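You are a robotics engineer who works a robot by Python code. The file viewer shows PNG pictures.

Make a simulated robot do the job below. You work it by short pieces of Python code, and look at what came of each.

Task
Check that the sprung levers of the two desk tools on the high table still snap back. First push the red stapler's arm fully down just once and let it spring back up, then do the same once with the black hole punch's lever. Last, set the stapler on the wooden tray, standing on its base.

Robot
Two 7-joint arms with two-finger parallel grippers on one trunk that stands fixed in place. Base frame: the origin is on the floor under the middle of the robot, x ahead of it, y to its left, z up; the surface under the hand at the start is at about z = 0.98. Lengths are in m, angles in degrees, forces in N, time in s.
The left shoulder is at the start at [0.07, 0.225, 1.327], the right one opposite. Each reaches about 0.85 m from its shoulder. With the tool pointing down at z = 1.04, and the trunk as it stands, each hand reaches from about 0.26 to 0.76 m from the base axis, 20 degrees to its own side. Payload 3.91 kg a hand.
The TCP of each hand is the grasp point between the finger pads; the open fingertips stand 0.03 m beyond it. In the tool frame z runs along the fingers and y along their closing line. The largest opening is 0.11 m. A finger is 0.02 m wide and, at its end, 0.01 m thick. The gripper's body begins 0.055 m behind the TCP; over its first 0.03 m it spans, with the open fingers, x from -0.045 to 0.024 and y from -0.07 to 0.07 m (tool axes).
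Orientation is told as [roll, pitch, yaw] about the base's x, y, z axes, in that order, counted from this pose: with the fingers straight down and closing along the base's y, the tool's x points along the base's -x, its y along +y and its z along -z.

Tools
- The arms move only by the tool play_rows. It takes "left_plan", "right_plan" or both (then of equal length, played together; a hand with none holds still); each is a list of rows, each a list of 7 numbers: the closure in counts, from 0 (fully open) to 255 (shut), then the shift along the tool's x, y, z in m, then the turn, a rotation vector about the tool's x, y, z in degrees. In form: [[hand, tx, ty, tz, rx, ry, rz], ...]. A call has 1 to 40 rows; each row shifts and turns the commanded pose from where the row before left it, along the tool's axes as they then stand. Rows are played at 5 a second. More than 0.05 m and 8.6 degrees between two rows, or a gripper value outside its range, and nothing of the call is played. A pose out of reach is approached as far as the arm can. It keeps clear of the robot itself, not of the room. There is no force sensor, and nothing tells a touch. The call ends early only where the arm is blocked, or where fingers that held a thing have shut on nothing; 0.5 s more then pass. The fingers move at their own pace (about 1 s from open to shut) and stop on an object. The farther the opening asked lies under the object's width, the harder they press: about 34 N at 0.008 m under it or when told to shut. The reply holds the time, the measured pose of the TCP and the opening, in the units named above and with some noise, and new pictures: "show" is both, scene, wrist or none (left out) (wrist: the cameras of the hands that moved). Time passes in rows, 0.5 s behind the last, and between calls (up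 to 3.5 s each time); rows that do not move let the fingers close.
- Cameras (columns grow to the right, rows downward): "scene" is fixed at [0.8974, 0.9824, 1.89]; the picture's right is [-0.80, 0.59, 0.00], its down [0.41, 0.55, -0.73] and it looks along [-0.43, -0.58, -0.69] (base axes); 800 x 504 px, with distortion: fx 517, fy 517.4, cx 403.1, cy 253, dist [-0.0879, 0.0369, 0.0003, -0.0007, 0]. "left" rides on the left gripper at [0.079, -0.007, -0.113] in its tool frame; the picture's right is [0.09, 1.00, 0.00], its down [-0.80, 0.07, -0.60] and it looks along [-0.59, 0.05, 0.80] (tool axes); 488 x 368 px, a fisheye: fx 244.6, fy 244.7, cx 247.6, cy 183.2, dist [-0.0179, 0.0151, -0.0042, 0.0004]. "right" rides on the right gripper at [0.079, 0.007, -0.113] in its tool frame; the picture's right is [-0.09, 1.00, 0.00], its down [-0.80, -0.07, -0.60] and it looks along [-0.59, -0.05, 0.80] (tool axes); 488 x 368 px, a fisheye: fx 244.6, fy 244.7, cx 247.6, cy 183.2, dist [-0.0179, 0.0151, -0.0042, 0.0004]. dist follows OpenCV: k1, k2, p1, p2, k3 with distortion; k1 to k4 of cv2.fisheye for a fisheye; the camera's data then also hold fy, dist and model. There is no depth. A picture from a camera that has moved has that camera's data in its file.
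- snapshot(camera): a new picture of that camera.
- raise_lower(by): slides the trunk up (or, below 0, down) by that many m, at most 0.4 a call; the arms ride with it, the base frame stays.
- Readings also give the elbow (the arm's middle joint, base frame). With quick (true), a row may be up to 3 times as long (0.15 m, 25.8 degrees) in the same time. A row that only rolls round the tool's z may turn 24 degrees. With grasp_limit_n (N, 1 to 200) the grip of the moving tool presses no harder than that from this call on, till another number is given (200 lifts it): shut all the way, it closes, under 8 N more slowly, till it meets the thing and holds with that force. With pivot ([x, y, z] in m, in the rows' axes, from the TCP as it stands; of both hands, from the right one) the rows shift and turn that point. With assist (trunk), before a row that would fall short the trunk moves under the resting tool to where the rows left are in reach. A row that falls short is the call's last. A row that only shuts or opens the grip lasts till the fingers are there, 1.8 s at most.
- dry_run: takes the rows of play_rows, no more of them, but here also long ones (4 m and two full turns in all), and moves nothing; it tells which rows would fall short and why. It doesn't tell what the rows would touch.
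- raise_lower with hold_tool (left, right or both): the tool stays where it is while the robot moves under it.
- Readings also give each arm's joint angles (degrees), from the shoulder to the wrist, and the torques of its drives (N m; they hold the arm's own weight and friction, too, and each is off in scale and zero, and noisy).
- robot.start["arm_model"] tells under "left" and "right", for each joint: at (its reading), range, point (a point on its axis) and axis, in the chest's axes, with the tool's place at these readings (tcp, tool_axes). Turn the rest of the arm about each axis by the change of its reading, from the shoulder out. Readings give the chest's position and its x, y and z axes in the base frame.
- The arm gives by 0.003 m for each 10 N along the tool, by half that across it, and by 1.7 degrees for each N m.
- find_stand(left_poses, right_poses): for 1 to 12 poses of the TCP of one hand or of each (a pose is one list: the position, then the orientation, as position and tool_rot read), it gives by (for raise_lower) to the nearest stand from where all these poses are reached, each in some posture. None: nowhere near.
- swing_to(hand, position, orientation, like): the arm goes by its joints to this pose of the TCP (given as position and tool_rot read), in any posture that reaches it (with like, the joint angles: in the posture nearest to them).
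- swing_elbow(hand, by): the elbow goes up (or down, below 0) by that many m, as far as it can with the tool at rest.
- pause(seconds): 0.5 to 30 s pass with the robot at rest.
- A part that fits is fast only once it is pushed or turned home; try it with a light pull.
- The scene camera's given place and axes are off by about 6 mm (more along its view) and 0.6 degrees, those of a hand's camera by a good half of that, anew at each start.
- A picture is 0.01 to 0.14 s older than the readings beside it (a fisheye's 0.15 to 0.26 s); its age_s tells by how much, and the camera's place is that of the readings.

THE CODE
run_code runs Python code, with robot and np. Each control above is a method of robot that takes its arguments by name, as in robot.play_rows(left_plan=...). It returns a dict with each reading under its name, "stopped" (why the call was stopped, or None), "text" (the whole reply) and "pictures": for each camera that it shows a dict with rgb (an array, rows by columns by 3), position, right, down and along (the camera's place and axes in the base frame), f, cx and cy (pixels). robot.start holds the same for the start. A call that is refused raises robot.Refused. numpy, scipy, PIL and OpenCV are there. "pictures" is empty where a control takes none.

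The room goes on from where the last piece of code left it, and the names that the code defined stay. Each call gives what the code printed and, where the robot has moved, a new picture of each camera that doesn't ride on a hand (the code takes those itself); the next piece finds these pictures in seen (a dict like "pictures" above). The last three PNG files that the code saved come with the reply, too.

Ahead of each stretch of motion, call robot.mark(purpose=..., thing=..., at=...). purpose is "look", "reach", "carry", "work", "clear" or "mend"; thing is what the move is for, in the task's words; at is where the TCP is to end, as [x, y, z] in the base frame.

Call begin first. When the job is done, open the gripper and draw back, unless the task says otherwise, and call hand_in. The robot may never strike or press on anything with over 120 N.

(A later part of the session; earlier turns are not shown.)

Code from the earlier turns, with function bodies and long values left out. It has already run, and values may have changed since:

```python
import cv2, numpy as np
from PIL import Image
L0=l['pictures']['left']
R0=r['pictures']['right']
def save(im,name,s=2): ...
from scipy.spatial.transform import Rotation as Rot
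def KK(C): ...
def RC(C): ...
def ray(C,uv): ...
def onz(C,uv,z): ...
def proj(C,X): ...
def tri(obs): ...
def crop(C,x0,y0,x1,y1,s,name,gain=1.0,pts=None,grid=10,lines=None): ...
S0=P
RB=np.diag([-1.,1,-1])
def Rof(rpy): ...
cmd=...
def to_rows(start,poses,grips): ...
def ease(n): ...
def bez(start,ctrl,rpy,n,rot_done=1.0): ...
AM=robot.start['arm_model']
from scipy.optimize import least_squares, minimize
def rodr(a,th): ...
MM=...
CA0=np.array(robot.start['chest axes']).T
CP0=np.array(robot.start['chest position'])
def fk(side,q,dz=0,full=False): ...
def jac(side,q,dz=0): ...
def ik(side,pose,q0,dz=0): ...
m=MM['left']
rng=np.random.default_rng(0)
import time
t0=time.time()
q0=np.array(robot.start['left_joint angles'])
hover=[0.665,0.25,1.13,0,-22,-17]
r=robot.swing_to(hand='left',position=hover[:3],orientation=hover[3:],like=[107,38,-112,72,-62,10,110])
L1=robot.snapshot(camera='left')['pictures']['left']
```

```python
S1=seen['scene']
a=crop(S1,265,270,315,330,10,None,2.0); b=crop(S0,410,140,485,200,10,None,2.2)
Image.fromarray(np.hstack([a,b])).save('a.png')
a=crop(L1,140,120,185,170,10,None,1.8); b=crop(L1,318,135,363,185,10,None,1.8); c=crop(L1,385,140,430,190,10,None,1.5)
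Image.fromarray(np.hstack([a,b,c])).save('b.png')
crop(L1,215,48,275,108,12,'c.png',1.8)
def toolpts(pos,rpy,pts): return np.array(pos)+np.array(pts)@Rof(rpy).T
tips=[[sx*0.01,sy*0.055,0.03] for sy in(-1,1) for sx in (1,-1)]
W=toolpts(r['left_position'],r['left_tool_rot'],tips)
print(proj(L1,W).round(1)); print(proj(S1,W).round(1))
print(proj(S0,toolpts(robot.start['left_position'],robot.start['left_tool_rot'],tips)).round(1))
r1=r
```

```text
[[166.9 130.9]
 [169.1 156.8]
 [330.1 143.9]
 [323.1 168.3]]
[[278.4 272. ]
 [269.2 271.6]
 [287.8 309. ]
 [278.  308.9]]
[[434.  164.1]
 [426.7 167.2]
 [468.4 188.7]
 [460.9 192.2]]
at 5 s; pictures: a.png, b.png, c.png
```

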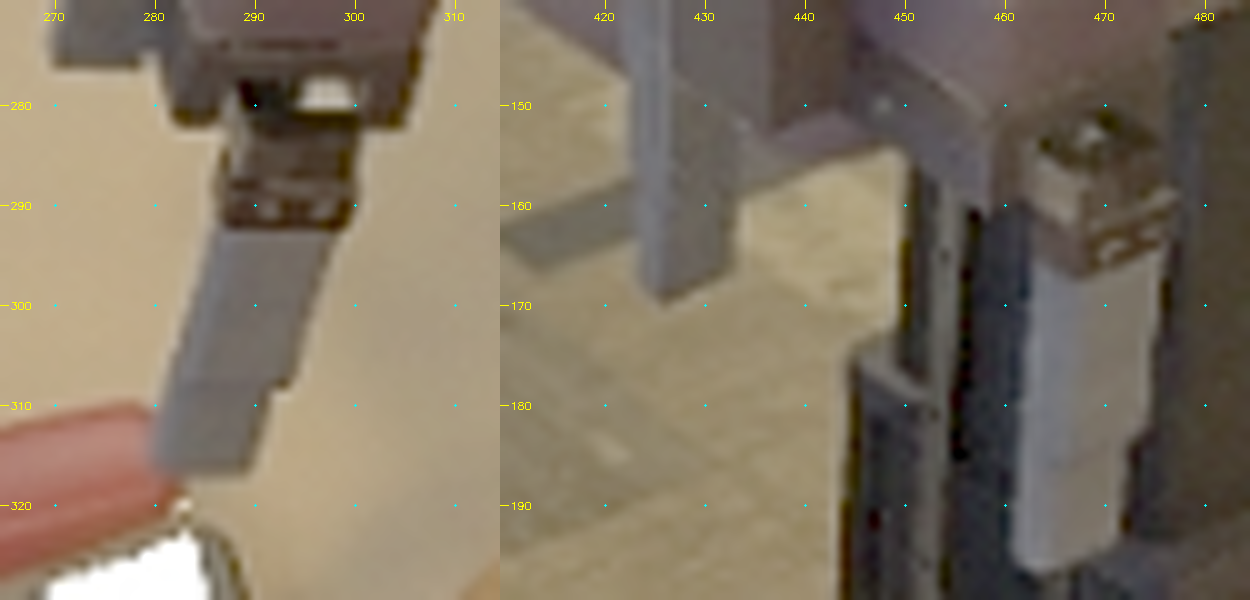

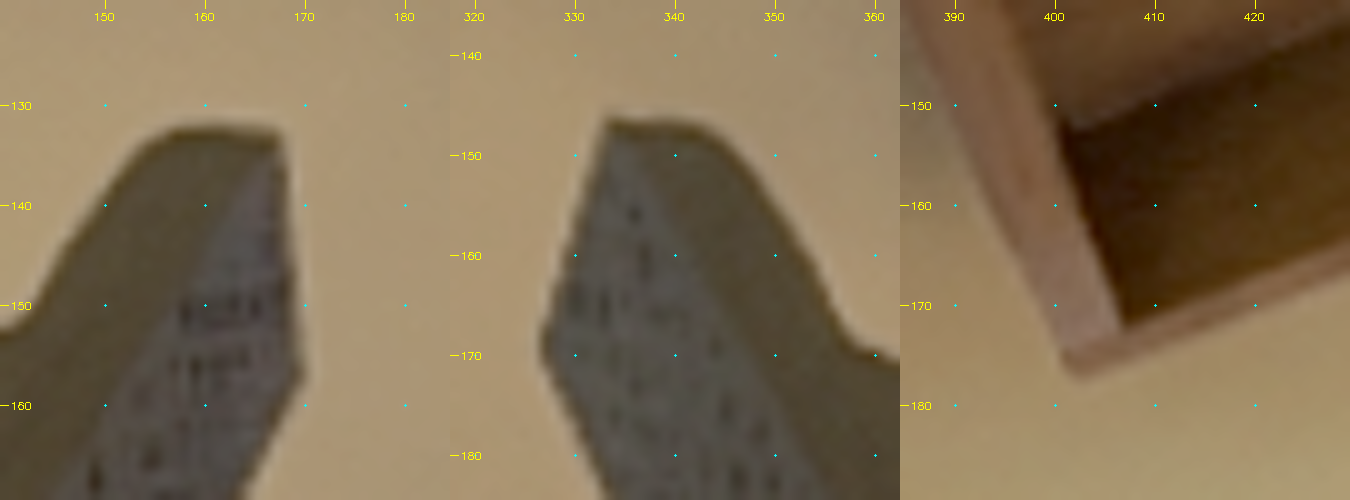

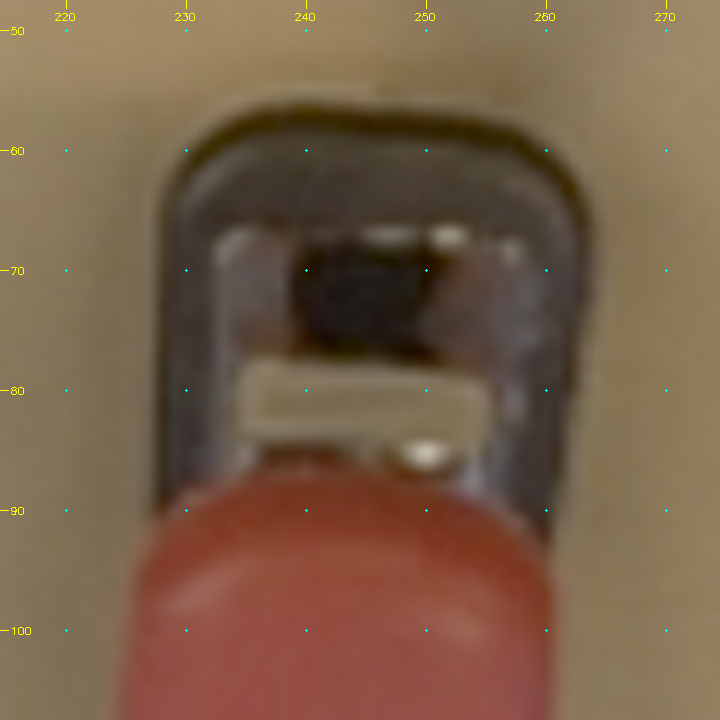

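```python
a=crop(R0,140,130,185,180,10,None,1.8); b=crop(R0,318,120,363,170,10,None,1.8); c=crop(S0,228,55,273,105,10,None,2)
Image.fromarray(np.hstack([a,b,c])).save('a.png')
a=crop(S0,305,300,350,345,10,None,1.4); b=crop(S0,500,365,545,410,10,None,1.4); c=crop(S0,235,405,280,450,10,None,1.4)
Image.fromarray(np.hstack([a,b,c])).save('b.png')
a=crop(L0,205,185,250,230,10,None,1.4); b=crop(L0,385,118,430,163,10,None,1.4); c=crop(R0,438,170,488,220,9,None,1.4)
Image.fromarray(np.hstack([a,b,c])).save('c.png')
```

```text
at 5 s; pictures: a.png, b.png, c.png
```

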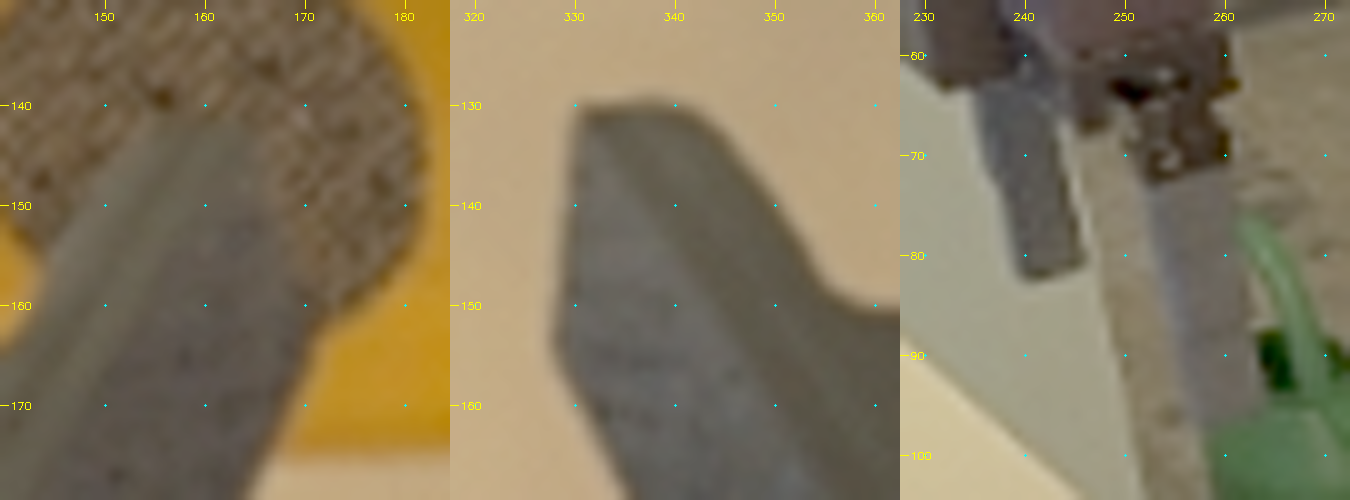

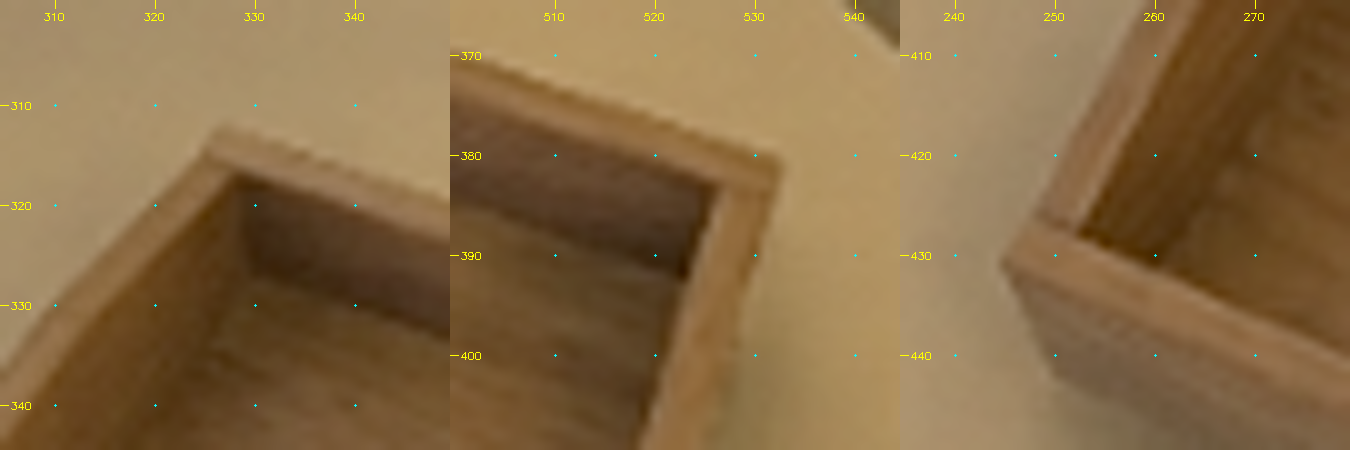

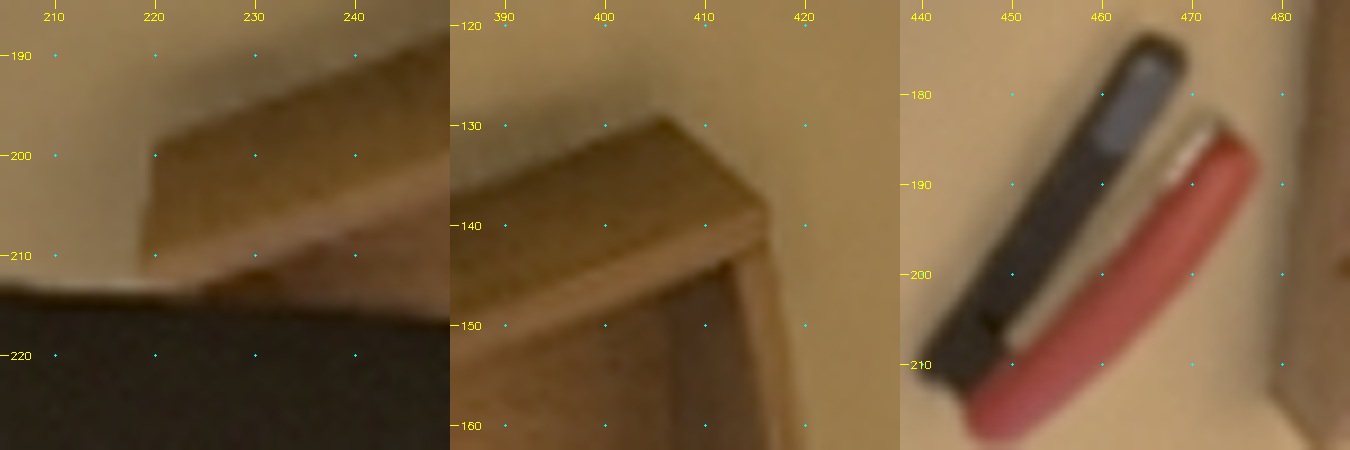

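```python
def corr(C,d):
    M=RC(C); D=dict(C); D['position']=np.array(C['position'])+M.T@d[:3]
    M2=Rot.from_rotvec(d[3:]).as_matrix().T@M; D['right'],D['down'],D['along']=M2; return D
st=robot.start
def known(C,cam,pos,rpy,lst): return [(C,cam,toolpts(pos,rpy,[p])[0],uv) for p,uv in lst]
KN=known(L1,'l',r1['left_position'],r1['left_tool_rot'],zip(tips,[(167.7,132.6),(169.8,157.5),(333.2,146.2),(326.4,169.8)]))
KN+=known(R0,'r',st['right_position'],st['right_tool_rot'],zip(tips,[(163.5,141.5),(170,165.5),(330.3,129.8),(327.8,154.8)]))
KN+=known(S0,'s',r1['left_position'],r1['left_tool_rot'],[(tips[0],(278.8,276.3)),(tips[1],(269.7,276.1)),([.01,.063,.029],(289.3,316.7)),([-.01,.063,.029],(280,316.7))])
KN+=known(S0,'s',st['left_position'],st['left_tool_rot'],[(tips[0],(433,166.7)),(tips[1],(425.7,170.2))])
KN+=known(S0,'s',st['right_position'],st['right_tool_rot'],[(tips[0],(246,81.2)),(tips[1],(240,83))])
FE={'Ain':[(S0,'s',(328.2,317.2))],
 'Bin':[(S0,'s',(526.5,383.2)),(L0,'l',(412.5,143.3))],
 'Cin':[(S0,'s',(252.3,427.7)),(L1,'l',(406.7,172.3))],
 'an1':[(S0,'s',(283.7,323)),(L1,'l',(233,66.5)),(R0,'r',(464,175.5))],
 'an2':[(S0,'s',(285.4,332)),(L1,'l',(258.5,67.5)),(R0,'r',(468,177))],
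 'pl1':[(S0,'s',(274.5,210)),(R0,'r',(409,141)),(L0,'l',(65.5,184.3))],
 'pl2':[(S0,'s',(309,194.7)),(R0,'r',(420,85.5)),(L0,'l',(53,144))]}
del FE['Ain']
TR={'A':[(S0,'s',1,(326.5,312)),(L0,'l',1,(218.5,210)),(L0,'l',0,(220,199))],
    'B':[(S0,'s',1,(533,380.5)),(L0,'l',1,(416,138)),(L0,'l',0,(406,129))],
    'C':[(S0,'s',1,(244.5,430.7)),(S0,'s',0,(250,442)),(L1,'l',1,(401.5,177.7)),(R0,'r',0,(478.5,213)),(R0,'r',1,(484.5,220))]}
CO=[[(S0,'s',(241,159)),(R0,'r',(190,105))],[(S0,'s',(196,175)),(R0,'r',(199,173))],[(S0,'s',(226,140)),(R0,'r',(120,113))]]
def BA(verbose=True):
    names=list(FE)
    x0=np.r_[np.zeros(18),0.975,1.02,0.598,0.292,0.363,0.685,0.861,0.45,0.47,-0.48,0.62,-0.49,0.47,-0.63,np.concatenate([tri([(C,uv) for C,_,uv in FE[n]])[0] for n in names])]
    def f(x):
        d={'s':x[:6],'l':x[6:12],'r':x[12:18]}; res=[]
        for C,c,X,uv in KN: res+=list((proj(corr(C,d[c]),X)[0]-uv)/0.7)
        for i,n in enumerate('ABC'):
            for C,c,t,uv in TR[n]: res+=list((proj(corr(C,d[c]),[x[20+2*i],x[21+2*i],x[18+t]])[0]-uv)/0.6)
        for i,o in enumerate(CO):
            for C,c,uv in o: res+=list((proj(corr(C,d[c]),[x[26+2*i],x[27+2*i],x[18]+0.004])[0]-uv)/1.5)
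        for i,n in enumerate(names):
            for C,c,uv in FE[n]: res+=list((proj(corr(C,d[c]),x[32+3*i:35+3*i])[0]-uv)/0.7)
        res+=list(x[:3]/[.004,.004,.008])+list(x[3:6]/np.radians(.4))
        for k in (6,12): res+=list(x[k:k+3]/[.002,.002,.004])+list(x[k+3:k+6]/np.radians(.25))
        return np.array(res)
    s=least_squares(f,x0,x_scale=0.01); x=s.x
    sd=np.sqrt(np.diag(np.linalg.inv(s.jac.T@s.jac)))
    if verbose:
        print('rms',np.sqrt((s.fun**2).mean()),'max',abs(s.fun).max())
        for k,c in zip((0,6,12),'slr'): print(c,(x[k:k+3]*1000).round(1),np.degrees(x[k+3:k+6]).round(2))
        print('table,rim',x[18:20].round(4),sd[18:20].round(4),'tray',x[20:26].round(3))
        for i,n in enumerate(names): print(n,x[32+3*i:35+3*i].round(4),sd[32+3*i:35+3*i].round(4))
    return {'s':x[:6],'l':x[6:12],'r':x[12:18]},x
DD,xx=BA()
cS=lambda C:corr(C,DD['s']); cL=lambda C:corr(C,DD['l']); cR=lambda C:corr(C,DD['r'])
```

```text
rms 0.6225568273643974 max 2.0498655778386885
s [ 1.8 -0.7 -0.1] [ 0.31 -0.12  0.67]
l [-0.5 -1.6  1.5] [-0.13 -0.31 -0.2 ]
r [-1.6  4.1  2.3] [-0.09  0.33 -0.2 ]
table,rim [0.9789 1.021 ] [0.0016 0.0012] tray [0.592 0.283 0.362 0.679 0.861 0.438]
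Bin [0.3758 0.6762 1.0196] [0.0016 0.0016 0.002 ]
Cin [0.8461 0.4419 1.0225] [0.0013 0.0013 0.0014]
an1 [0.6771 0.224  0.9861] [0.0011 0.0008 0.0018]
an2 [0.6845 0.2487 0.9845] [0.0011 0.0008 0.0017]
pl1 [ 0.5338 -0.0848  1.048 ] [0.0012 0.0015 0.0014]
pl2 [ 0.4277 -0.0844  1.0469] [0.0011 0.0015 0.0014]
at 5 s; pictures: none, as the robot has not moved
```

```python
s,l1,r0=cS(S0),cL(L1),cR(R0)
ZT=0.978
print('base front',onz(l1,(246,56.5),ZT).round(4))
for uv in [(227.7,70),(227.3,88),(263.7,68),(260.5,92)]: print('base side',onz(l1,uv,ZT+0.006).round(4))
for uv in [(229,351.3),(284,336.5),(221.5,346),(289.5,329)]: print('scene base',onz(s,uv,ZT+0.001).round(4))
print('arm front',tri([(s,(282,315.5)),(l1,(244,89)),(r0,(475,184.7))]))
print('arm rear',tri([(s,(219,336)),(l1,(237.5,169)),(r0,(447.5,218.5))]))
print('mag',tri([(l1,(245,78)),(r0,(471.5,181.5))]))
# arm side lines
for z,a,b in [(1.03,(225.3,100),(260.7,102)),(1.027,(223.3,125),(258.3,127)),(1.013,(225.3,162),(250.3,164))]:
    A,B=onz(l1,a,z),onz(l1,b,z); print(((A+B)/2).round(4),np.linalg.norm(A-B).round(4))
```

```text
base front [0.6728 0.2382 0.978 ]
base side [0.6819 0.2171 0.984 ]
base side [0.7049 0.2104 0.984 ]
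base side [0.6864 0.2539 0.984 ]
base side [0.7171 0.2451 0.984 ]
scene base [0.807  0.2169 0.979 ]
scene base [0.6911 0.253  0.979 ]
scene base [0.8148 0.1935 0.979 ]
scene base [0.6712 0.2415 0.979 ]
arm front (array([0.6792, 0.237 , 1.0269]), [0.0006, 0.0004, 0.0005])
arm rear (array([0.812 , 0.1975, 1.0166]), [0.0001, 0.0008, 0.0008])
mag (array([0.6803, 0.2371, 1.0092]), [0.0008, 0.0008])
[0.6904 0.234  1.03  ] 0.0321
[0.7247 0.2236 1.027 ] 0.0358
[0.8048 0.1995 1.013 ] 0.0332
at 5 s; pictures: none, as the robot has not moved
```

```python
YAW=-16.8; U=np.array([np.cos(np.radians(YAW)),np.sin(np.radians(YAW)),0]); V=np.array([-U[1],U[0],0])
F0=np.array([0.6730,0.2389,0])
def SP(s_,z,v=0): return F0+U*s_+V*v+[0,0,z]
LOG=[]
def play(left=None,lg=None,right=None,rg=None,dry=False,**kw):
    a={}
    for side,ps,g in (('left',left,lg),('right',right,rg)):
        if ps is not None:
            a[side+'_plan']=to_rows(cmd[side],ps,g if hasattr(g,'__len__') else [g]*len(ps))
    if dry: return robot.dry_run(**a)['text']
    r=robot.play_rows(**a,**kw)
    for side,ps in (('left',left),('right',right)):
        if ps is not None:
            cmd[side]=ps[-1]
            print(side,'cmd',ps[-1][0].round(4),'meas',r[side+'_position'],'diff mm',((np.array(r[side+'_position'])-ps[-1][0])*1000).round(1),r[side+'_tool_rot'],'open',r[side+'_opening'])
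            print('   q',r[side+'_joint angles'],'tau',r[side+'_joint torques'],'chest',r['chest position'])
    print('stopped:',r['stopped']); LOG.append(r); return r
PR=[0,-21,YAW]
ps=bez(cmd['left'],[SP(0.024,1.105),SP(0.024,1.078)],PR,8)
t=play(left=ps+bez(ps[-1],[SP(0.024,1.025)],PR,4),lg=255,dry=True); print(t)
if 'every row' in t:
    robot.mark(purpose='reach',thing="red stapler's arm",at=SP(0.024,1.078).tolist())
    rpre=play(left=ps,lg=255,show='both')
    L2=robot.snapshot(camera='left')['pictures']['left']; R2=robot.snapshot(camera='right')['pictures']['right']
    crop(cL(L2),190,60,310,200,7,'a.png',1.6,pts=[SP(0,ZT),SP(0.007,1.009),SP(0.026,1.035)])
    crop(cS(rpre['pictures']['scene']),205,280,305,365,9,'b.png',1.5)
    crop(cR(R2),428,160,488,230,10,'c.png',1.5)
```

```text
every row is in reach
left cmd [0.696 0.232 1.078] meas [0.6959, 0.2335, 1.0779] diff mm [-0.1  1.5 -0.1] [-0.1, -21.0, -16.5] open 0.0
   q [99.1, 31.4, -108.5, 61.1, -60.7, 8.0, 106.7] tau [27.37, -1.36, 6.09, -1.84, 0.48, -0.04, 0.02] chest [0.0062, -0.0015, 1.3268]
stopped: None
at 7 s; pictures: scene, a.png, b.png, c.png
```

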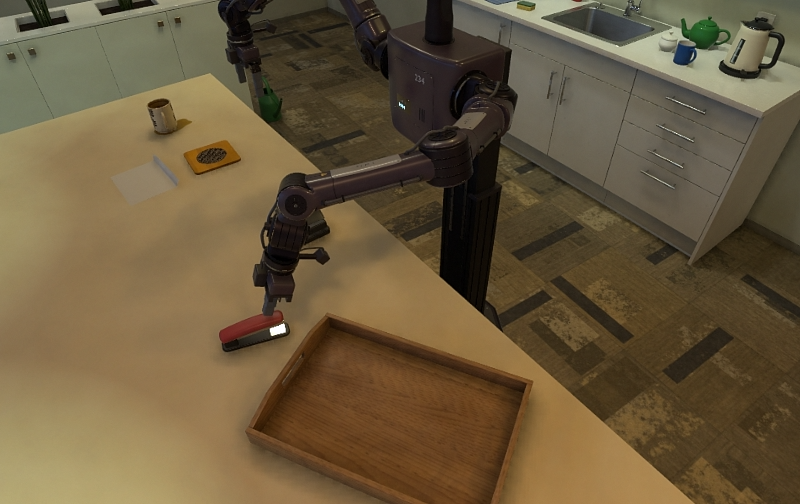

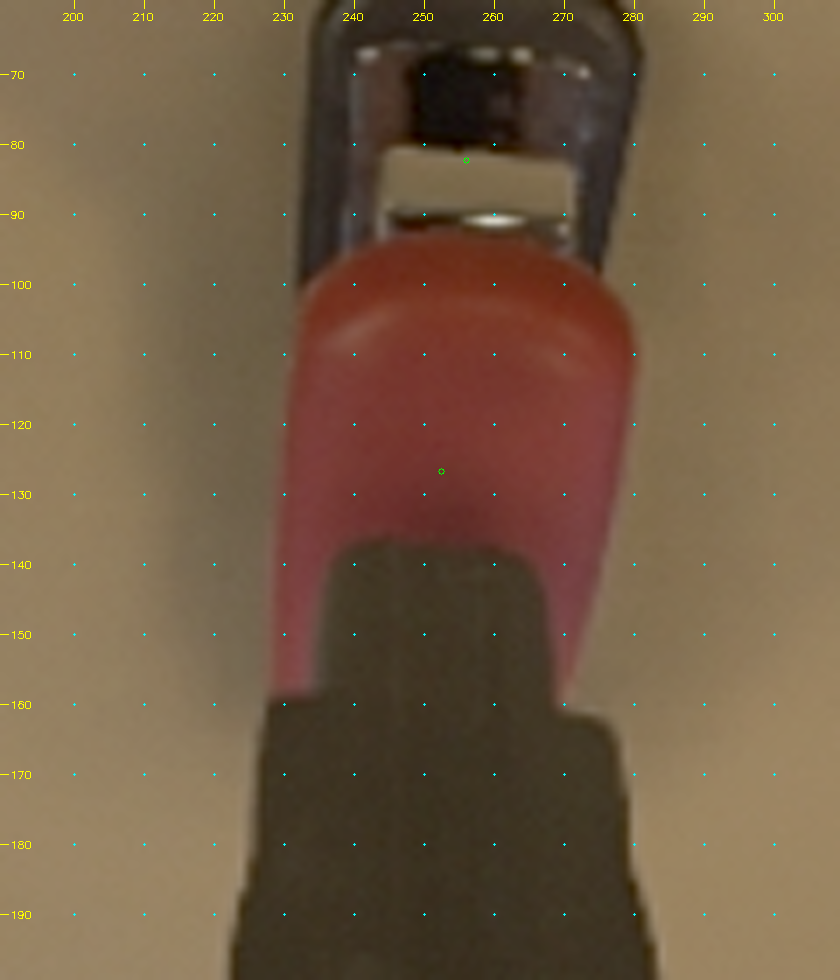

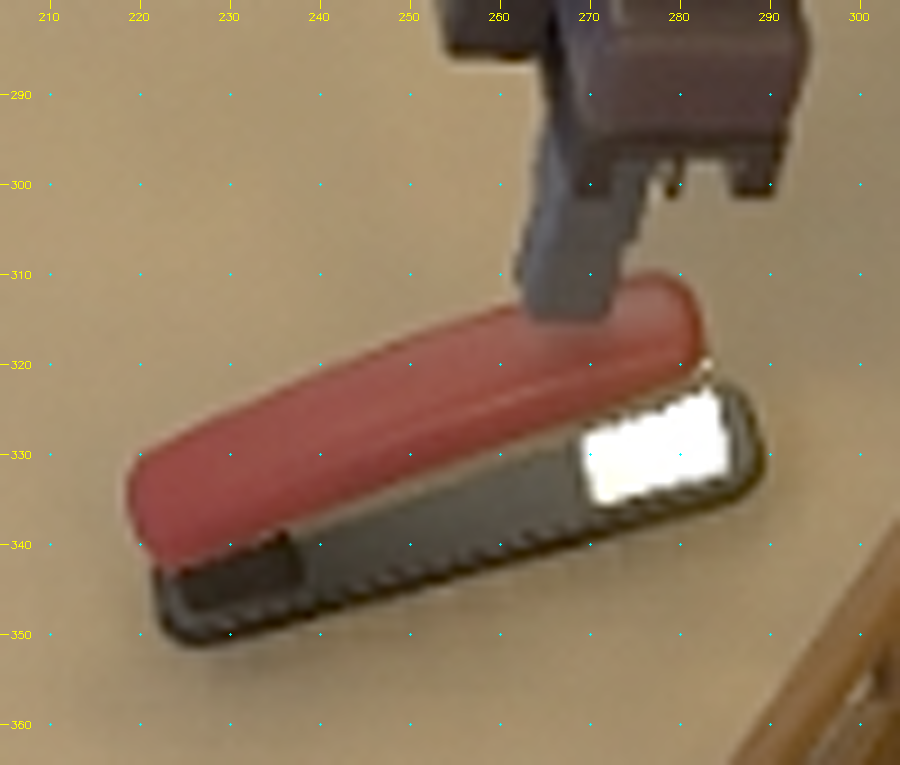

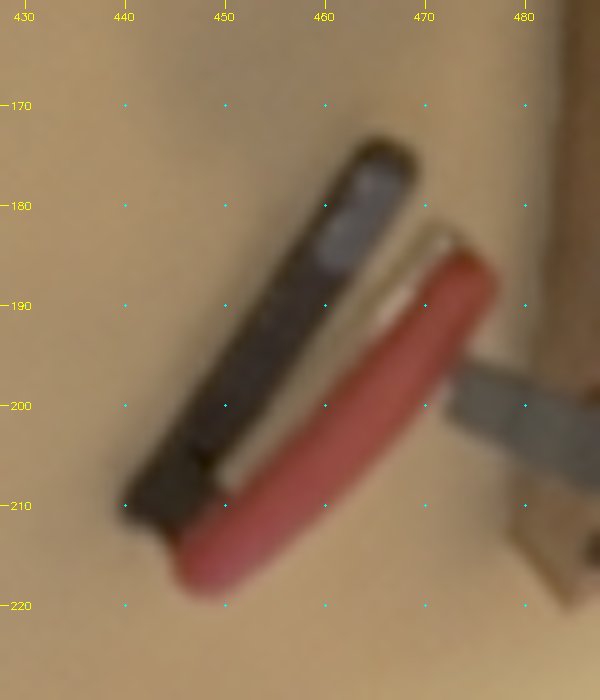

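```python
def force(side,r,rref):
    J=jac(side,np.array(r[side+'_joint angles']))[0]
    dt=np.array(r[side+'_joint torques'])-np.array(rref[side+'_joint torques'])
    return np.linalg.lstsq(J[:3].T,dt,rcond=None)[0].round(1)
def look_st():
    L=robot.snapshot(camera='left')['pictures']['left']; R=robot.snapshot(camera='right')['pictures']['right']; S=robot.snapshot(camera='scene')['pictures']['scene']
    crop(cL(L),190,50,320,190,6,'a.png',1.6); crop(cS(S),205,280,305,365,8,'b.png',1.5); crop(cR(R),428,160,488,230,10,'c.png',1.5)
    return L,R,S
robot.mark(purpose='work',thing="red stapler's arm",at=SP(0.023,1.044).tolist())
ra=play(left=bez(cmd['left'],[SP(0.023,1.044)],PR,6),lg=255)
print(force('left',ra,rpre))
L3,R3,S3=look_st()
```

```text
left cmd [0.695  0.2323 1.044 ] meas [0.6933, 0.2339, 1.0536] diff mm [-1.7  1.6  9.6] [0.0, -21.3, -16.6] open 0.0
   q [95.9, 31.2, -108.4, 60.3, -58.2, 6.5, 106.2] tau [15.43, -3.18, 3.62, 0.14, 0.54, 0.51, 0.14] chest [0.0014, -0.0008, 1.3271]
stopped: None
[  6.7  -4.5 -20.7]
at 8 s; pictures: scene, a.png, b.png, c.png
```

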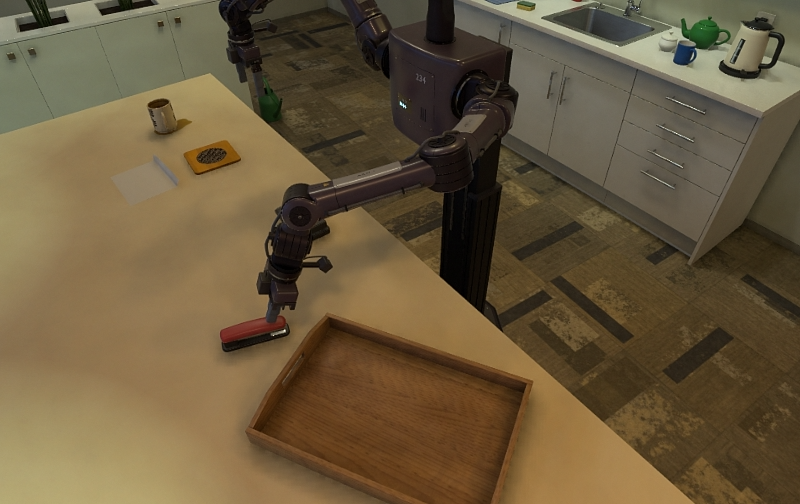

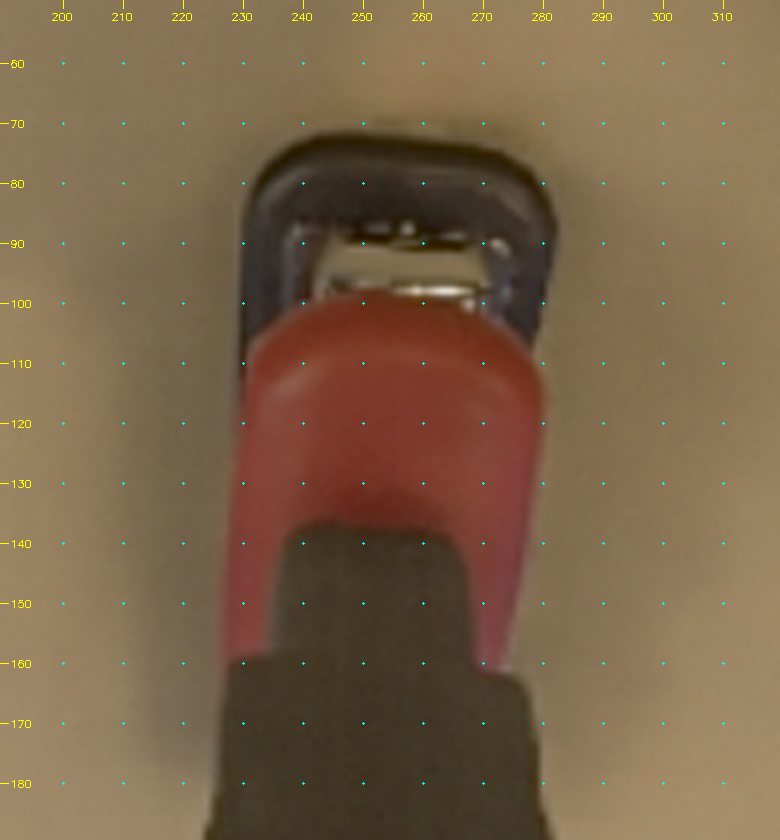

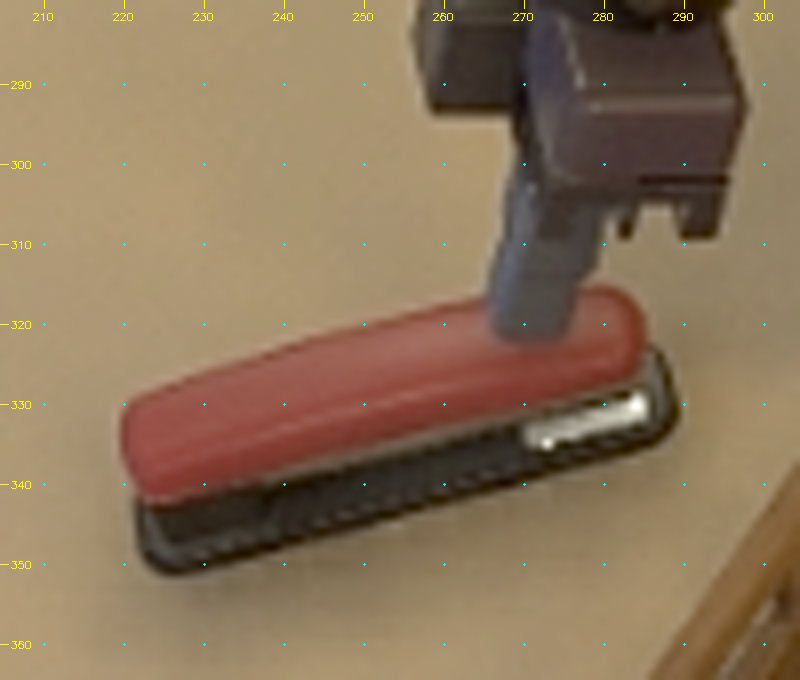

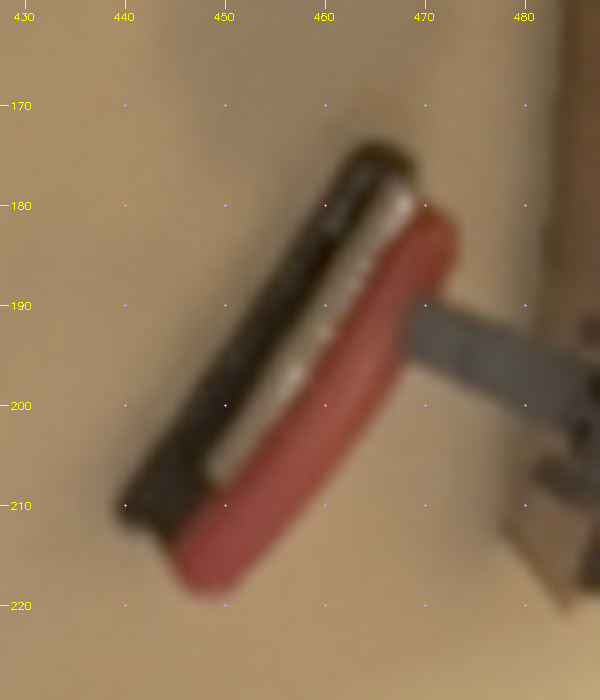

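```python
print('arm front',tri([(cS(S3),(284.7,321.5)),(cL(L3),(256,102)),(cR(R3),(471.5,180.7))]))
print('mag',tri([(cL(L3),(257.5,90.5)),(cR(R3),(467,177.3))]))
robot.mark(purpose='work',thing="red stapler's arm",at=SP(0.023,1.034).tolist())
rb=play(left=bez(cmd['left'],[SP(0.023,1.034)],PR,3),lg=255)
print(force('left',rb,rpre))
L4,R4,S4=look_st()
```

```text
arm front (array([0.6773, 0.2386, 1.0076]), [0.0009, 0.0008, 0.0013])
mag (array([0.6816, 0.238 , 0.9878]), [0.0003, 0.0003])
left cmd [0.695  0.2323 1.034 ] meas [0.6932, 0.2339, 1.0533] diff mm [-1.8  1.6 19.3] [0.1, -21.7, -16.6] open 0.0
   q [95.4, 30.9, -108.2, 59.4, -57.8, 6.5, 105.8] tau [3.03, -4.01, -0.75, 0.52, 0.03, 0.57, 0.06] chest [-0.0029, -0.0012, 1.3269]
stopped: None
[ 15.3  -6.1 -43.5]
at 9 s; pictures: scene, a.png, b.png, c.png
```

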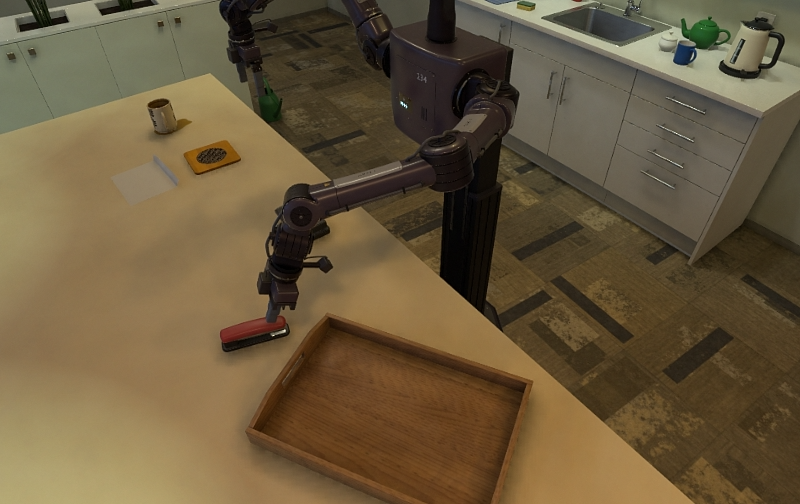

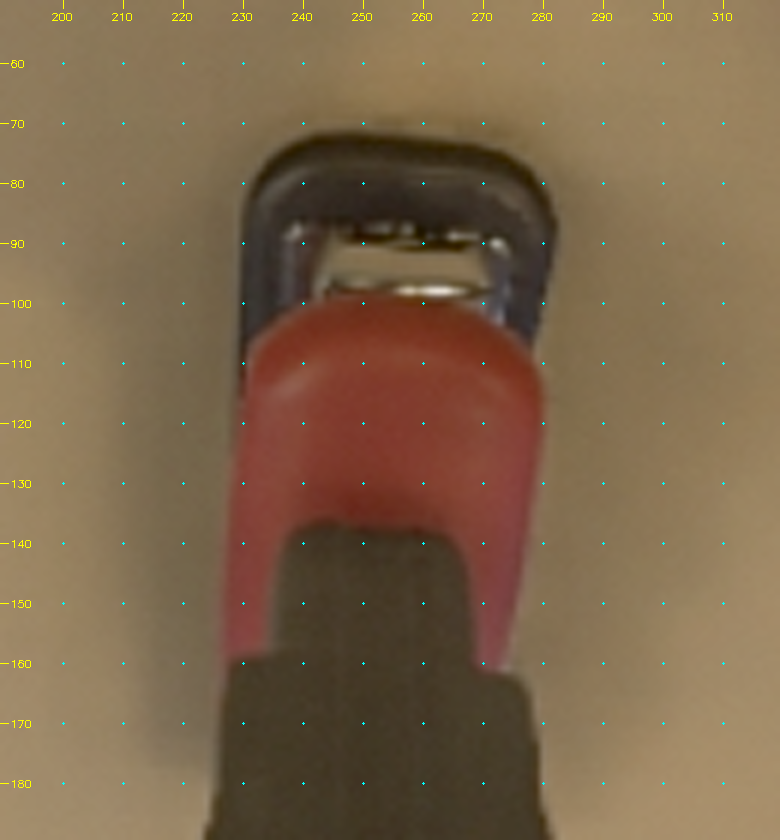

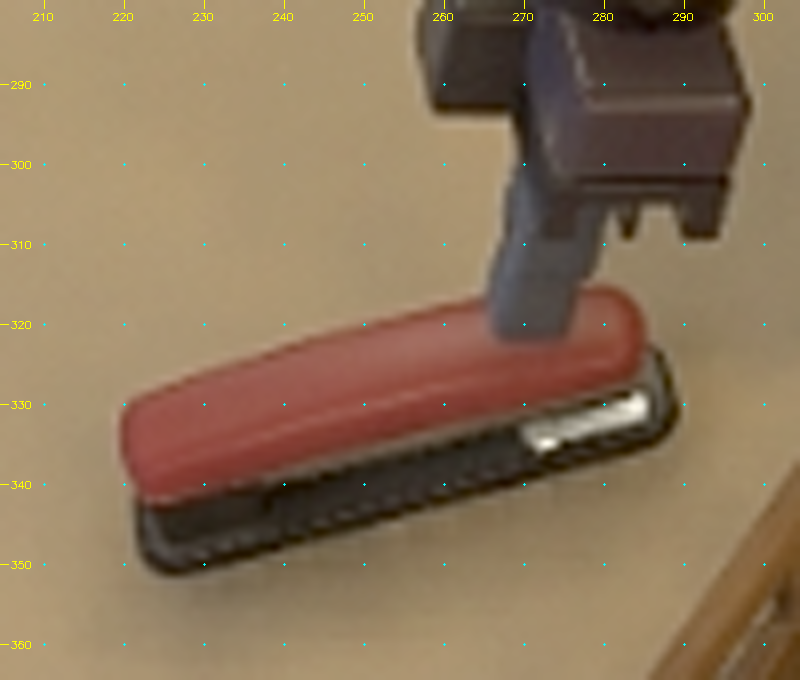

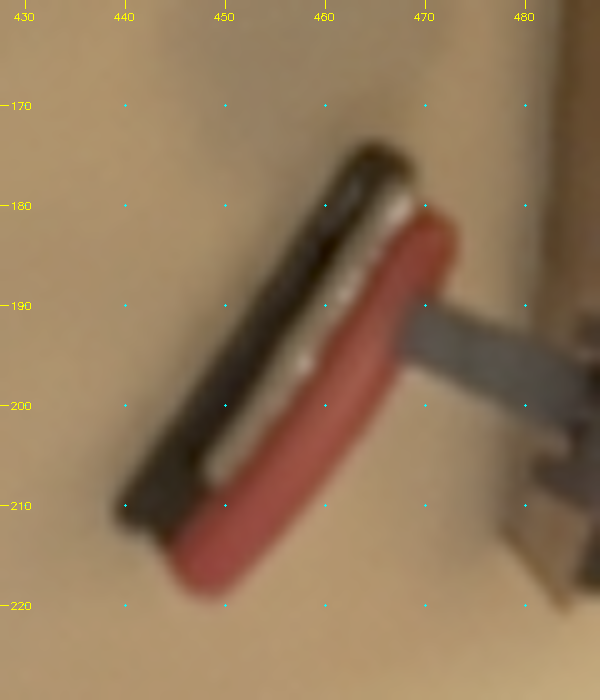

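```python
GR=[0,-25,YAW]
ps=bez(cmd['left'],[SP(0.023,1.09),SP(0.023,1.10),SP(0.035,1.108)],PR,8)
t=play(left=ps,lg=255,dry=True); print(t)
if 'every row' in t:
    robot.mark(purpose='clear',thing="red stapler's arm",at=ps[-1][0].tolist())
    rc=play(left=ps,lg=[255]*5+[80]*3)
    L5,R5,S5=look_st()
```

```text
every row is in reach
left cmd [0.7065 0.2288 1.108 ] meas [0.7058, 0.2287, 1.1091] diff mm [-0.7 -0.1  1.1] [-0.2, -20.7, -16.6] open 0.0753
   q [101.4, 28.1, -108.3, 56.0, -63.9, 10.8, 105.2] tau [26.85, -0.36, 5.74, -1.63, 0.56, -0.19, 0.06] chest [0.0063, 0.0003, 1.3279]
stopped: None
at 11 s; pictures: scene, a.png, b.png, c.png
```

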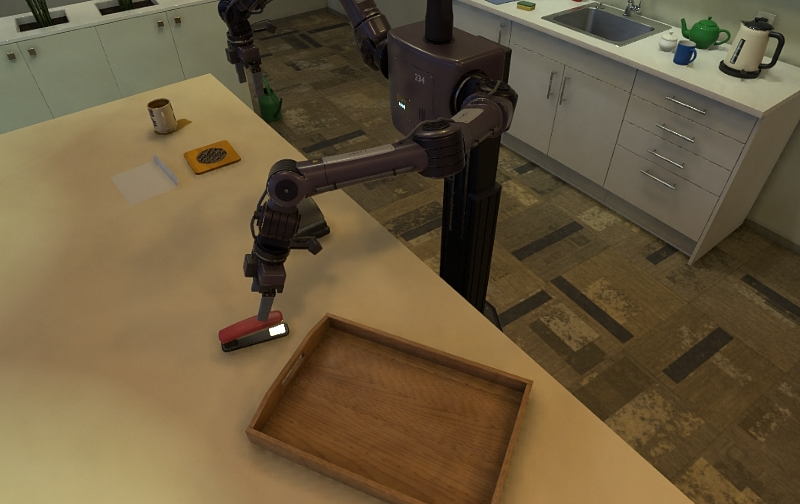

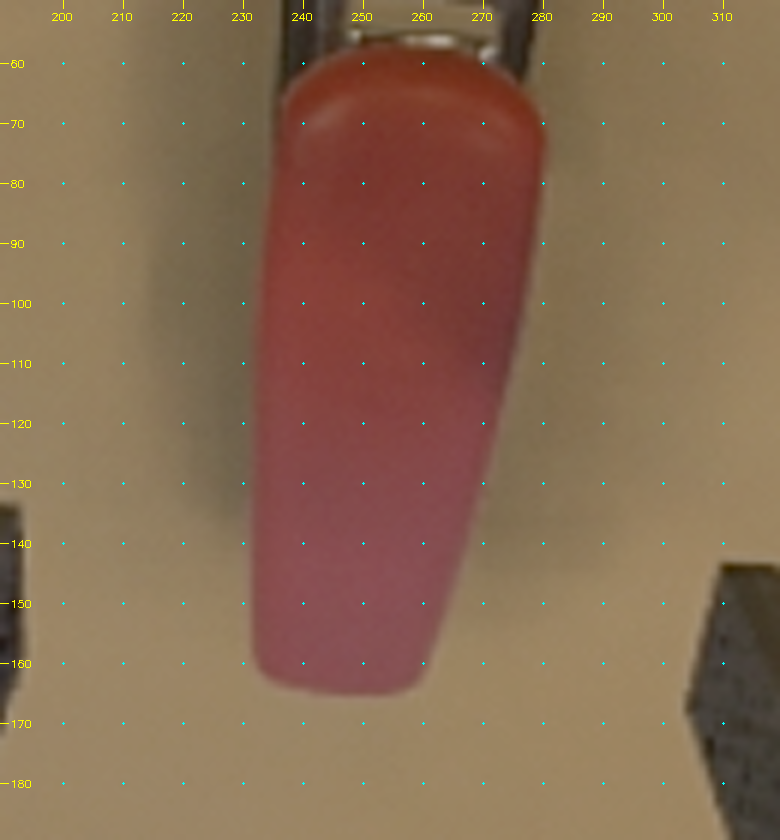

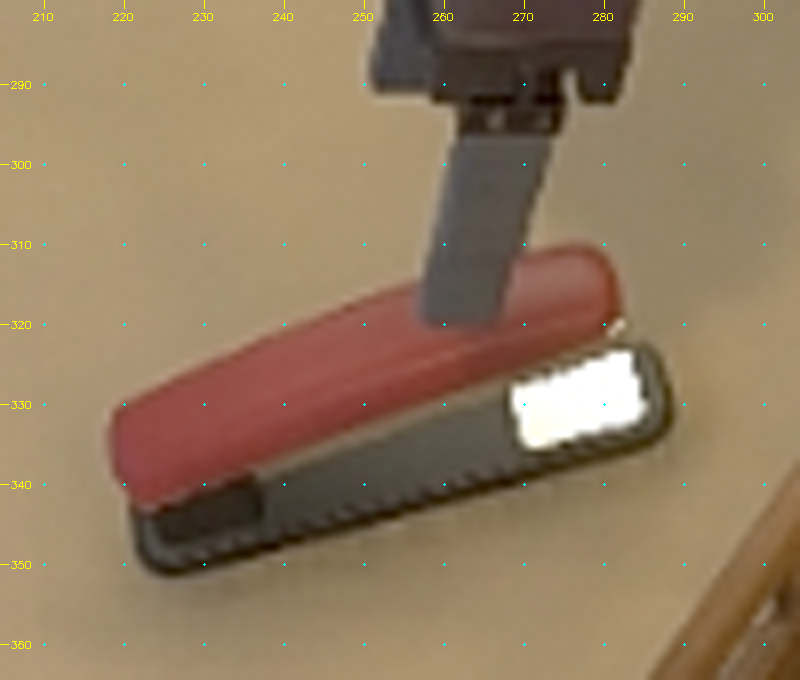

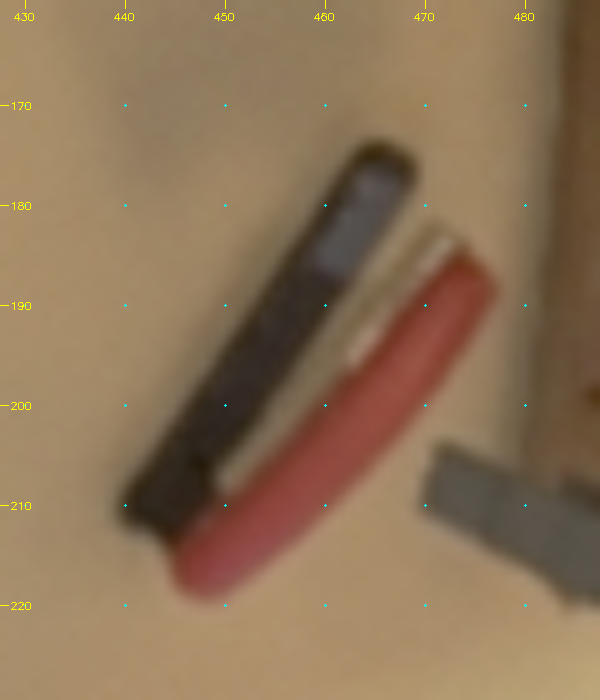

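```python
l0=cL(L0)
print('lever root far',tri([(s,(289.5,233)),(l0,(94.5,178))]),'near',tri([(s,(323.5,218)),(l0,(84,139))]))
print('block top far',tri([(s,(292.5,235.5)),(l0,(98,175.5))]),'near',tri([(s,(324.5,220.5)),(l0,(89.5,139.5))]))
for uv in [(297,247.8),(327,233.8),(292,247),(277.5,229.5)]: print('base S',onz(s,uv,ZT+.001).round(4))
for uv in [(69,129),(97,128.5),(101,133),(108.7,168)]: print('base L',onz(l0,uv,ZT+.001).round(4))
for uv in [(397,79),(390,124),(401,75),(433,80)]: print('base R',onz(r0,uv,ZT+.001).round(4))
m=MM['right']; q0=np.array(rc['right_joint angles'])
for pose in ([0.48,-0.062,1.04,0,0,0],[0.48,-0.062,1.04,0,-10,0],[0.47,-0.07,1.15,0,0,0],[0.46,-0.07,1.15,0,-10,0],[0.46,-0.07,1.15,0,-18,0]):
    sols=[]
    for k in range(30):
        q,e=ik('right',pose,rng.uniform(m['rg'][:,0],m['rg'][:,1]))
        if e<5e-4: sols.append((np.minimum(q-m['rg'][:,0],m['rg'][:,1]-q).min(),q))
    sols.sort(key=lambda s:-s[0]); print(pose,len(sols))
    for mg,q in sols[:5]: print('   ',round(mg),q.round(0),fk('right',q,0,True)[2][3].round(2))
```

```text
lever root far (array([ 0.5317, -0.0115,  1.0171]), [0.0002, 0.0002]) near (array([ 0.4301, -0.0101,  1.0179]), [0.0004, 0.0004])
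block top far (array([ 0.5279, -0.0034,  1.0118]), [0.0001, 0.0001]) near (array([0.4329, 0.0017, 1.0165]), [0.0013, 0.0013])
base S [0.5279 0.0109 0.979 ]
base S [0.4362 0.0107 0.979 ]
base S [5.37e-01 1.00e-04 9.79e-01]
base S [ 0.5353 -0.0881  0.979 ]
base L [ 0.4246 -0.0833  0.979 ]
base L [0.4244 0.0023 0.979 ]
base L [0.4354 0.011  0.979 ]
base L [0.5279 0.0102 0.979 ]
base R [ 0.4353 -0.0901  0.979 ]
base R [ 0.5311 -0.0906  0.979 ]
base R [ 0.4264 -0.0816  0.979 ]
base R [0.4275 0.0054 0.979 ]
[0.48, -0.062, 1.04, 0, 0, 0] 6
    7 [ 106.   19. -116.   95.  -68.   14.  165.] [ 0.35 -0.3   1.4 ]
    3 [  95.   22. -101.   92.  -81.    4.  160.] [ 0.36 -0.32  1.35]
    3 [  95.   22. -101.   92.  -81.    4.  160.] [ 0.36 -0.32  1.35]
    3 [  94.   22. -100.   92.  -81.    4.  160.] [ 0.36 -0.32  1.35]
    2 [  94.   22. -100.   92.  -82.    4.  160.] [ 0.36 -0.32  1.35]
[0.48, -0.062, 1.04, 0, -10, 0] 5
    6 [  95.   25. -101.  101.  -78.   -7.  166.] [ 0.35 -0.33  1.35]
    5 [ 94.  25. -99. 100. -79.  -8. 165.] [ 0.35 -0.33  1.34]
    4 [ 93.  25. -99. 100. -80.  -8. 165.] [ 0.35 -0.33  1.34]
    4 [ 93.  25. -98. 100. -80.  -9. 165.] [ 0.35 -0.33  1.34]
    3 [ 91.  25. -96. 100. -81. -10. 165.] [ 0.35 -0.33  1.33]
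[0.47, -0.07, 1.15, 0, 0, 0] 4
    6 [ 119.   22. -111.   99.  -76.   25.  166.] [ 0.32 -0.32  1.46]
    5 [ 117.   22. -108.   99.  -79.   23.  165.] [ 0.33 -0.32  1.45]
    3 [ 116.   23. -106.   98.  -81.   22.  164.] [ 0.33 -0.32  1.44]
    2 [ 127.   19. -121.  101.  -65.   31.  170.] [ 0.31 -0.3   1.5 ]
[0.46, -0.07, 1.15, 0, -10, 0] 2
    2 [ 150.    5. -145.  115.  -29.   29. -169.] [ 0.23 -0.24  1.58]
    2 [ 150.    6. -144.  115.  -31.   29. -170.] [ 0.24 -0.24  1.58]
[0.46, -0.07, 1.15, 0, -18, 0] 4
    4 [ 150.    8. -141.  120.  -34.   19. -168.] [ 0.23 -0.25  1.58]
    2 [ 148.   10. -139.  119.  -38.   18. -170.] [ 0.24 -0.26  1.57]
    2 [ 148.   10. -138.  119.  -39.   18. -170.] [ 0.24 -0.26  1.57]
    2 [ 153.    3. -145.  120.  -28.   20. -165.] [ 0.22 -0.23  1.59]
at 11 s; pictures: none, as the robot has not moved
```

```python
def best(side,pose,seed):
    m=MM[side];T=Rof(pose[3:]);p=np.array(pose[:3]); q,e=ik(side,pose,np.array(seed,float))
    def eq(x):
        X,Q=fk(side,x[:7]); return np.r_[(X-p)*100,20*Rot.from_matrix(Q@T.T).as_rotvec()]
    r_=minimize(lambda x:-x[7],np.r_[q,0],constraints=[{'type':'eq','fun':eq},{'type':'ineq','fun':lambda x:np.r_[x[:7]-m['rg'][:,0]-x[7],m['rg'][:,1]-x[:7]-x[7]]}],method='SLSQP',options={'maxiter':100})
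    return r_.x[:7],r_.x[7],abs(eq(r_.x)).max()
for rpy in ([0,0,20],[0,0,30],[0,0,45],[0,-10,30],[0,0,90]):
    for p in ([0.475,-0.07,1.15],[0.48,-0.065,1.03]):
        q,mg,e=best('right',p+rpy,[110,20,-116,95,-68,14,140]); print(rpy,p,q.round(0),round(mg),round(e,3))
hoverR=[0.465,-0.075,1.15,0,0,25]
qh,mg,e=best('right',hoverR,[110,20,-116,95,-68,14,140]); print(qh.round(0),mg)
for t in np.linspace(0,1,11):
    X,Q,pts,_=fk('right',q0+(qh-q0)*t,0,True); print('   ',X.round(3),Rot.from_matrix(Q@RB).as_euler('xyz',degrees=True).round(0),pts[3].round(2),'lowest tip',min((X+Q@np.array([a,b,.03]))[2] for a in(-.01,.01) for b in(-.065,.065)).round(3))
```

```text
[0, 0, 20] [0.475, -0.07, 1.15] [ 129.   17. -124.  101.  -62.   33.  150.] 22 0.0
[0, 0, 20] [0.48, -0.065, 1.03] [ 111.   16. -124.   96.  -61.   17.  148.] 23 0.0
[0, 0, 30] [0.475, -0.07, 1.15] [ 130.   17. -125.  101.  -62.   33.  140.] 22 0.0
[0, 0, 30] [0.48, -0.065, 1.03] [ 111.   16. -124.   96.  -61.   17.  138.] 23 0.0
[0, 0, 45] [0.475, -0.07, 1.15] [ 130.   17. -125.  101.  -62.   33.  125.] 22 0.0
[0, 0, 45] [0.48, -0.065, 1.03] [ 111.   16. -124.   96.  -61.   17.  123.] 23 0.0
[0, -10, 30] [0.475, -0.07, 1.15] [ 129.   25. -122.  109.  -59.   21.  144.] 25 0.0
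[0, -10, 30] [0.48, -0.065, 1.03] [ 109.   24. -120.  104.  -57.    4.  139.] 27 0.0
[0, 0, 90] [0.475, -0.07, 1.15] [ 130.   17. -125.  101.  -62.   33.   80.] 22 0.0
[0, 0, 90] [0.48, -0.065, 1.03] [ 111.   16. -124.   96.  -61.   17.   78.] 23 0.0
[ 130.   18. -125.  104.  -62.   32.  147.] 22.360327726600207
    [ 0.42  -0.375  1.284] [ 0. -0. -0.] [ 0.12 -0.41  1.56] lowest tip 1.254
    [ 0.401 -0.425  1.27 ] [ 12.  -4. -12.] [ 0.07 -0.46  1.51] lowest tip 1.227
    [ 0.394 -0.436  1.233] [ 25.  -4. -19.] [ 0.05 -0.5   1.45] lowest tip 1.178
    [ 0.407 -0.406  1.193] [ 37.  -0. -21.] [ 0.05 -0.52  1.39] lowest tip 1.13
    [ 0.431 -0.343  1.165] [ 46.   3. -17.] [ 0.09 -0.53  1.34] lowest tip 1.097
    [ 0.453 -0.259  1.155] [51.  4. -8.] [ 0.14 -0.52  1.3 ] lowest tip 1.086
    [ 0.46  -0.172  1.158] [51.  4.  2.] [ 0.2  -0.49  1.3 ] lowest tip 1.088
    [ 0.453 -0.099  1.16 ] [46.  3. 12.] [ 0.26 -0.46  1.33] lowest tip 1.093
    [ 0.441 -0.055  1.155] [35.  2. 20.] [ 0.3  -0.41  1.38] lowest tip 1.093
    [ 0.442 -0.046  1.146] [19.  2. 24.] [ 0.31 -0.36  1.44] lowest tip 1.096
    [ 0.465 -0.075  1.15 ] [-0.  0. 25.] [ 0.3  -0.3   1.51] lowest tip 1.12
at 11 s; pictures: none, as the robot has not moved
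```

```python
PP=[0,0,20]
hoverR=[0.47,-0.088,1.16]+PP
qh,mg,e=best('right',hoverR,[125,20,-120,100,-64,30,145]); print(qh.round(0),mg)
robot.mark(purpose='reach',thing="black hole punch's lever",at=[0.481,-0.063,1.09])
r2=robot.swing_to(hand='right',position=hoverR[:3],orientation=PP,like=[float(v) for v in qh.round(0)])
print(r2['text'])
cmd['right']=(np.array(hoverR[:3]),Rof(PP))
R6=robot.snapshot(camera='right')['pictures']['right']; L6=robot.snapshot(camera='left')['pictures']['left']
crop(cR(R6),150,20,400,220,4,'a.png',1.8,pts=[[0.5338,-0.0848,1.048],[0.4277,-0.0844,1.0469],[0.5317,-0.0115,1.0171],[0.4301,-0.0101,1.0179]],grid=20)
crop(L6,0,0,488,368,2,'b.png',1.3,grid=0)
```

```text
[ 132.   20. -125.  103.  -62.   34.  149.] 21.505474398894105
clock: 16.8
left_position: [0.7064, 0.2294, 1.1079]
left_tool_rot: [-0.2, -20.7, -16.6]
left_opening: 0.0753
left_joint angles: [101.5, 28.4, -108.2, 56.4, -64.0, 10.7, 105.3]
left_joint torques: [27.23, -0.28, 5.83, -1.93, 0.48, -0.12, 0.06]
left_elbow: [0.34, 0.3475, 1.3737]
right_position: [0.4711, -0.0871, 1.1598]
right_tool_rot: [0.1, 0.0, 19.9]
right_opening: 0.1099
right_joint angles: [129.9, 21.9, -121.7, 103.8, -66.4, 31.8, 148.4]
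right_joint torques: [22.14, 1.8, 6.48, -3.46, -0.04, -0.09, -0.15]
right_elbow: [0.2938, -0.322, 1.5001]
trunk travel left (down, up): [-0.822, 0.118]
chest position: [0.0066, 0.0011, 1.326]
chest axes: [[1.0, 0.0, -0.005], [0.0, 1.0, -0.0006], [0.005, 0.0006, 1.0]]
at 17 s; pictures: scene, a.png, b.png
```

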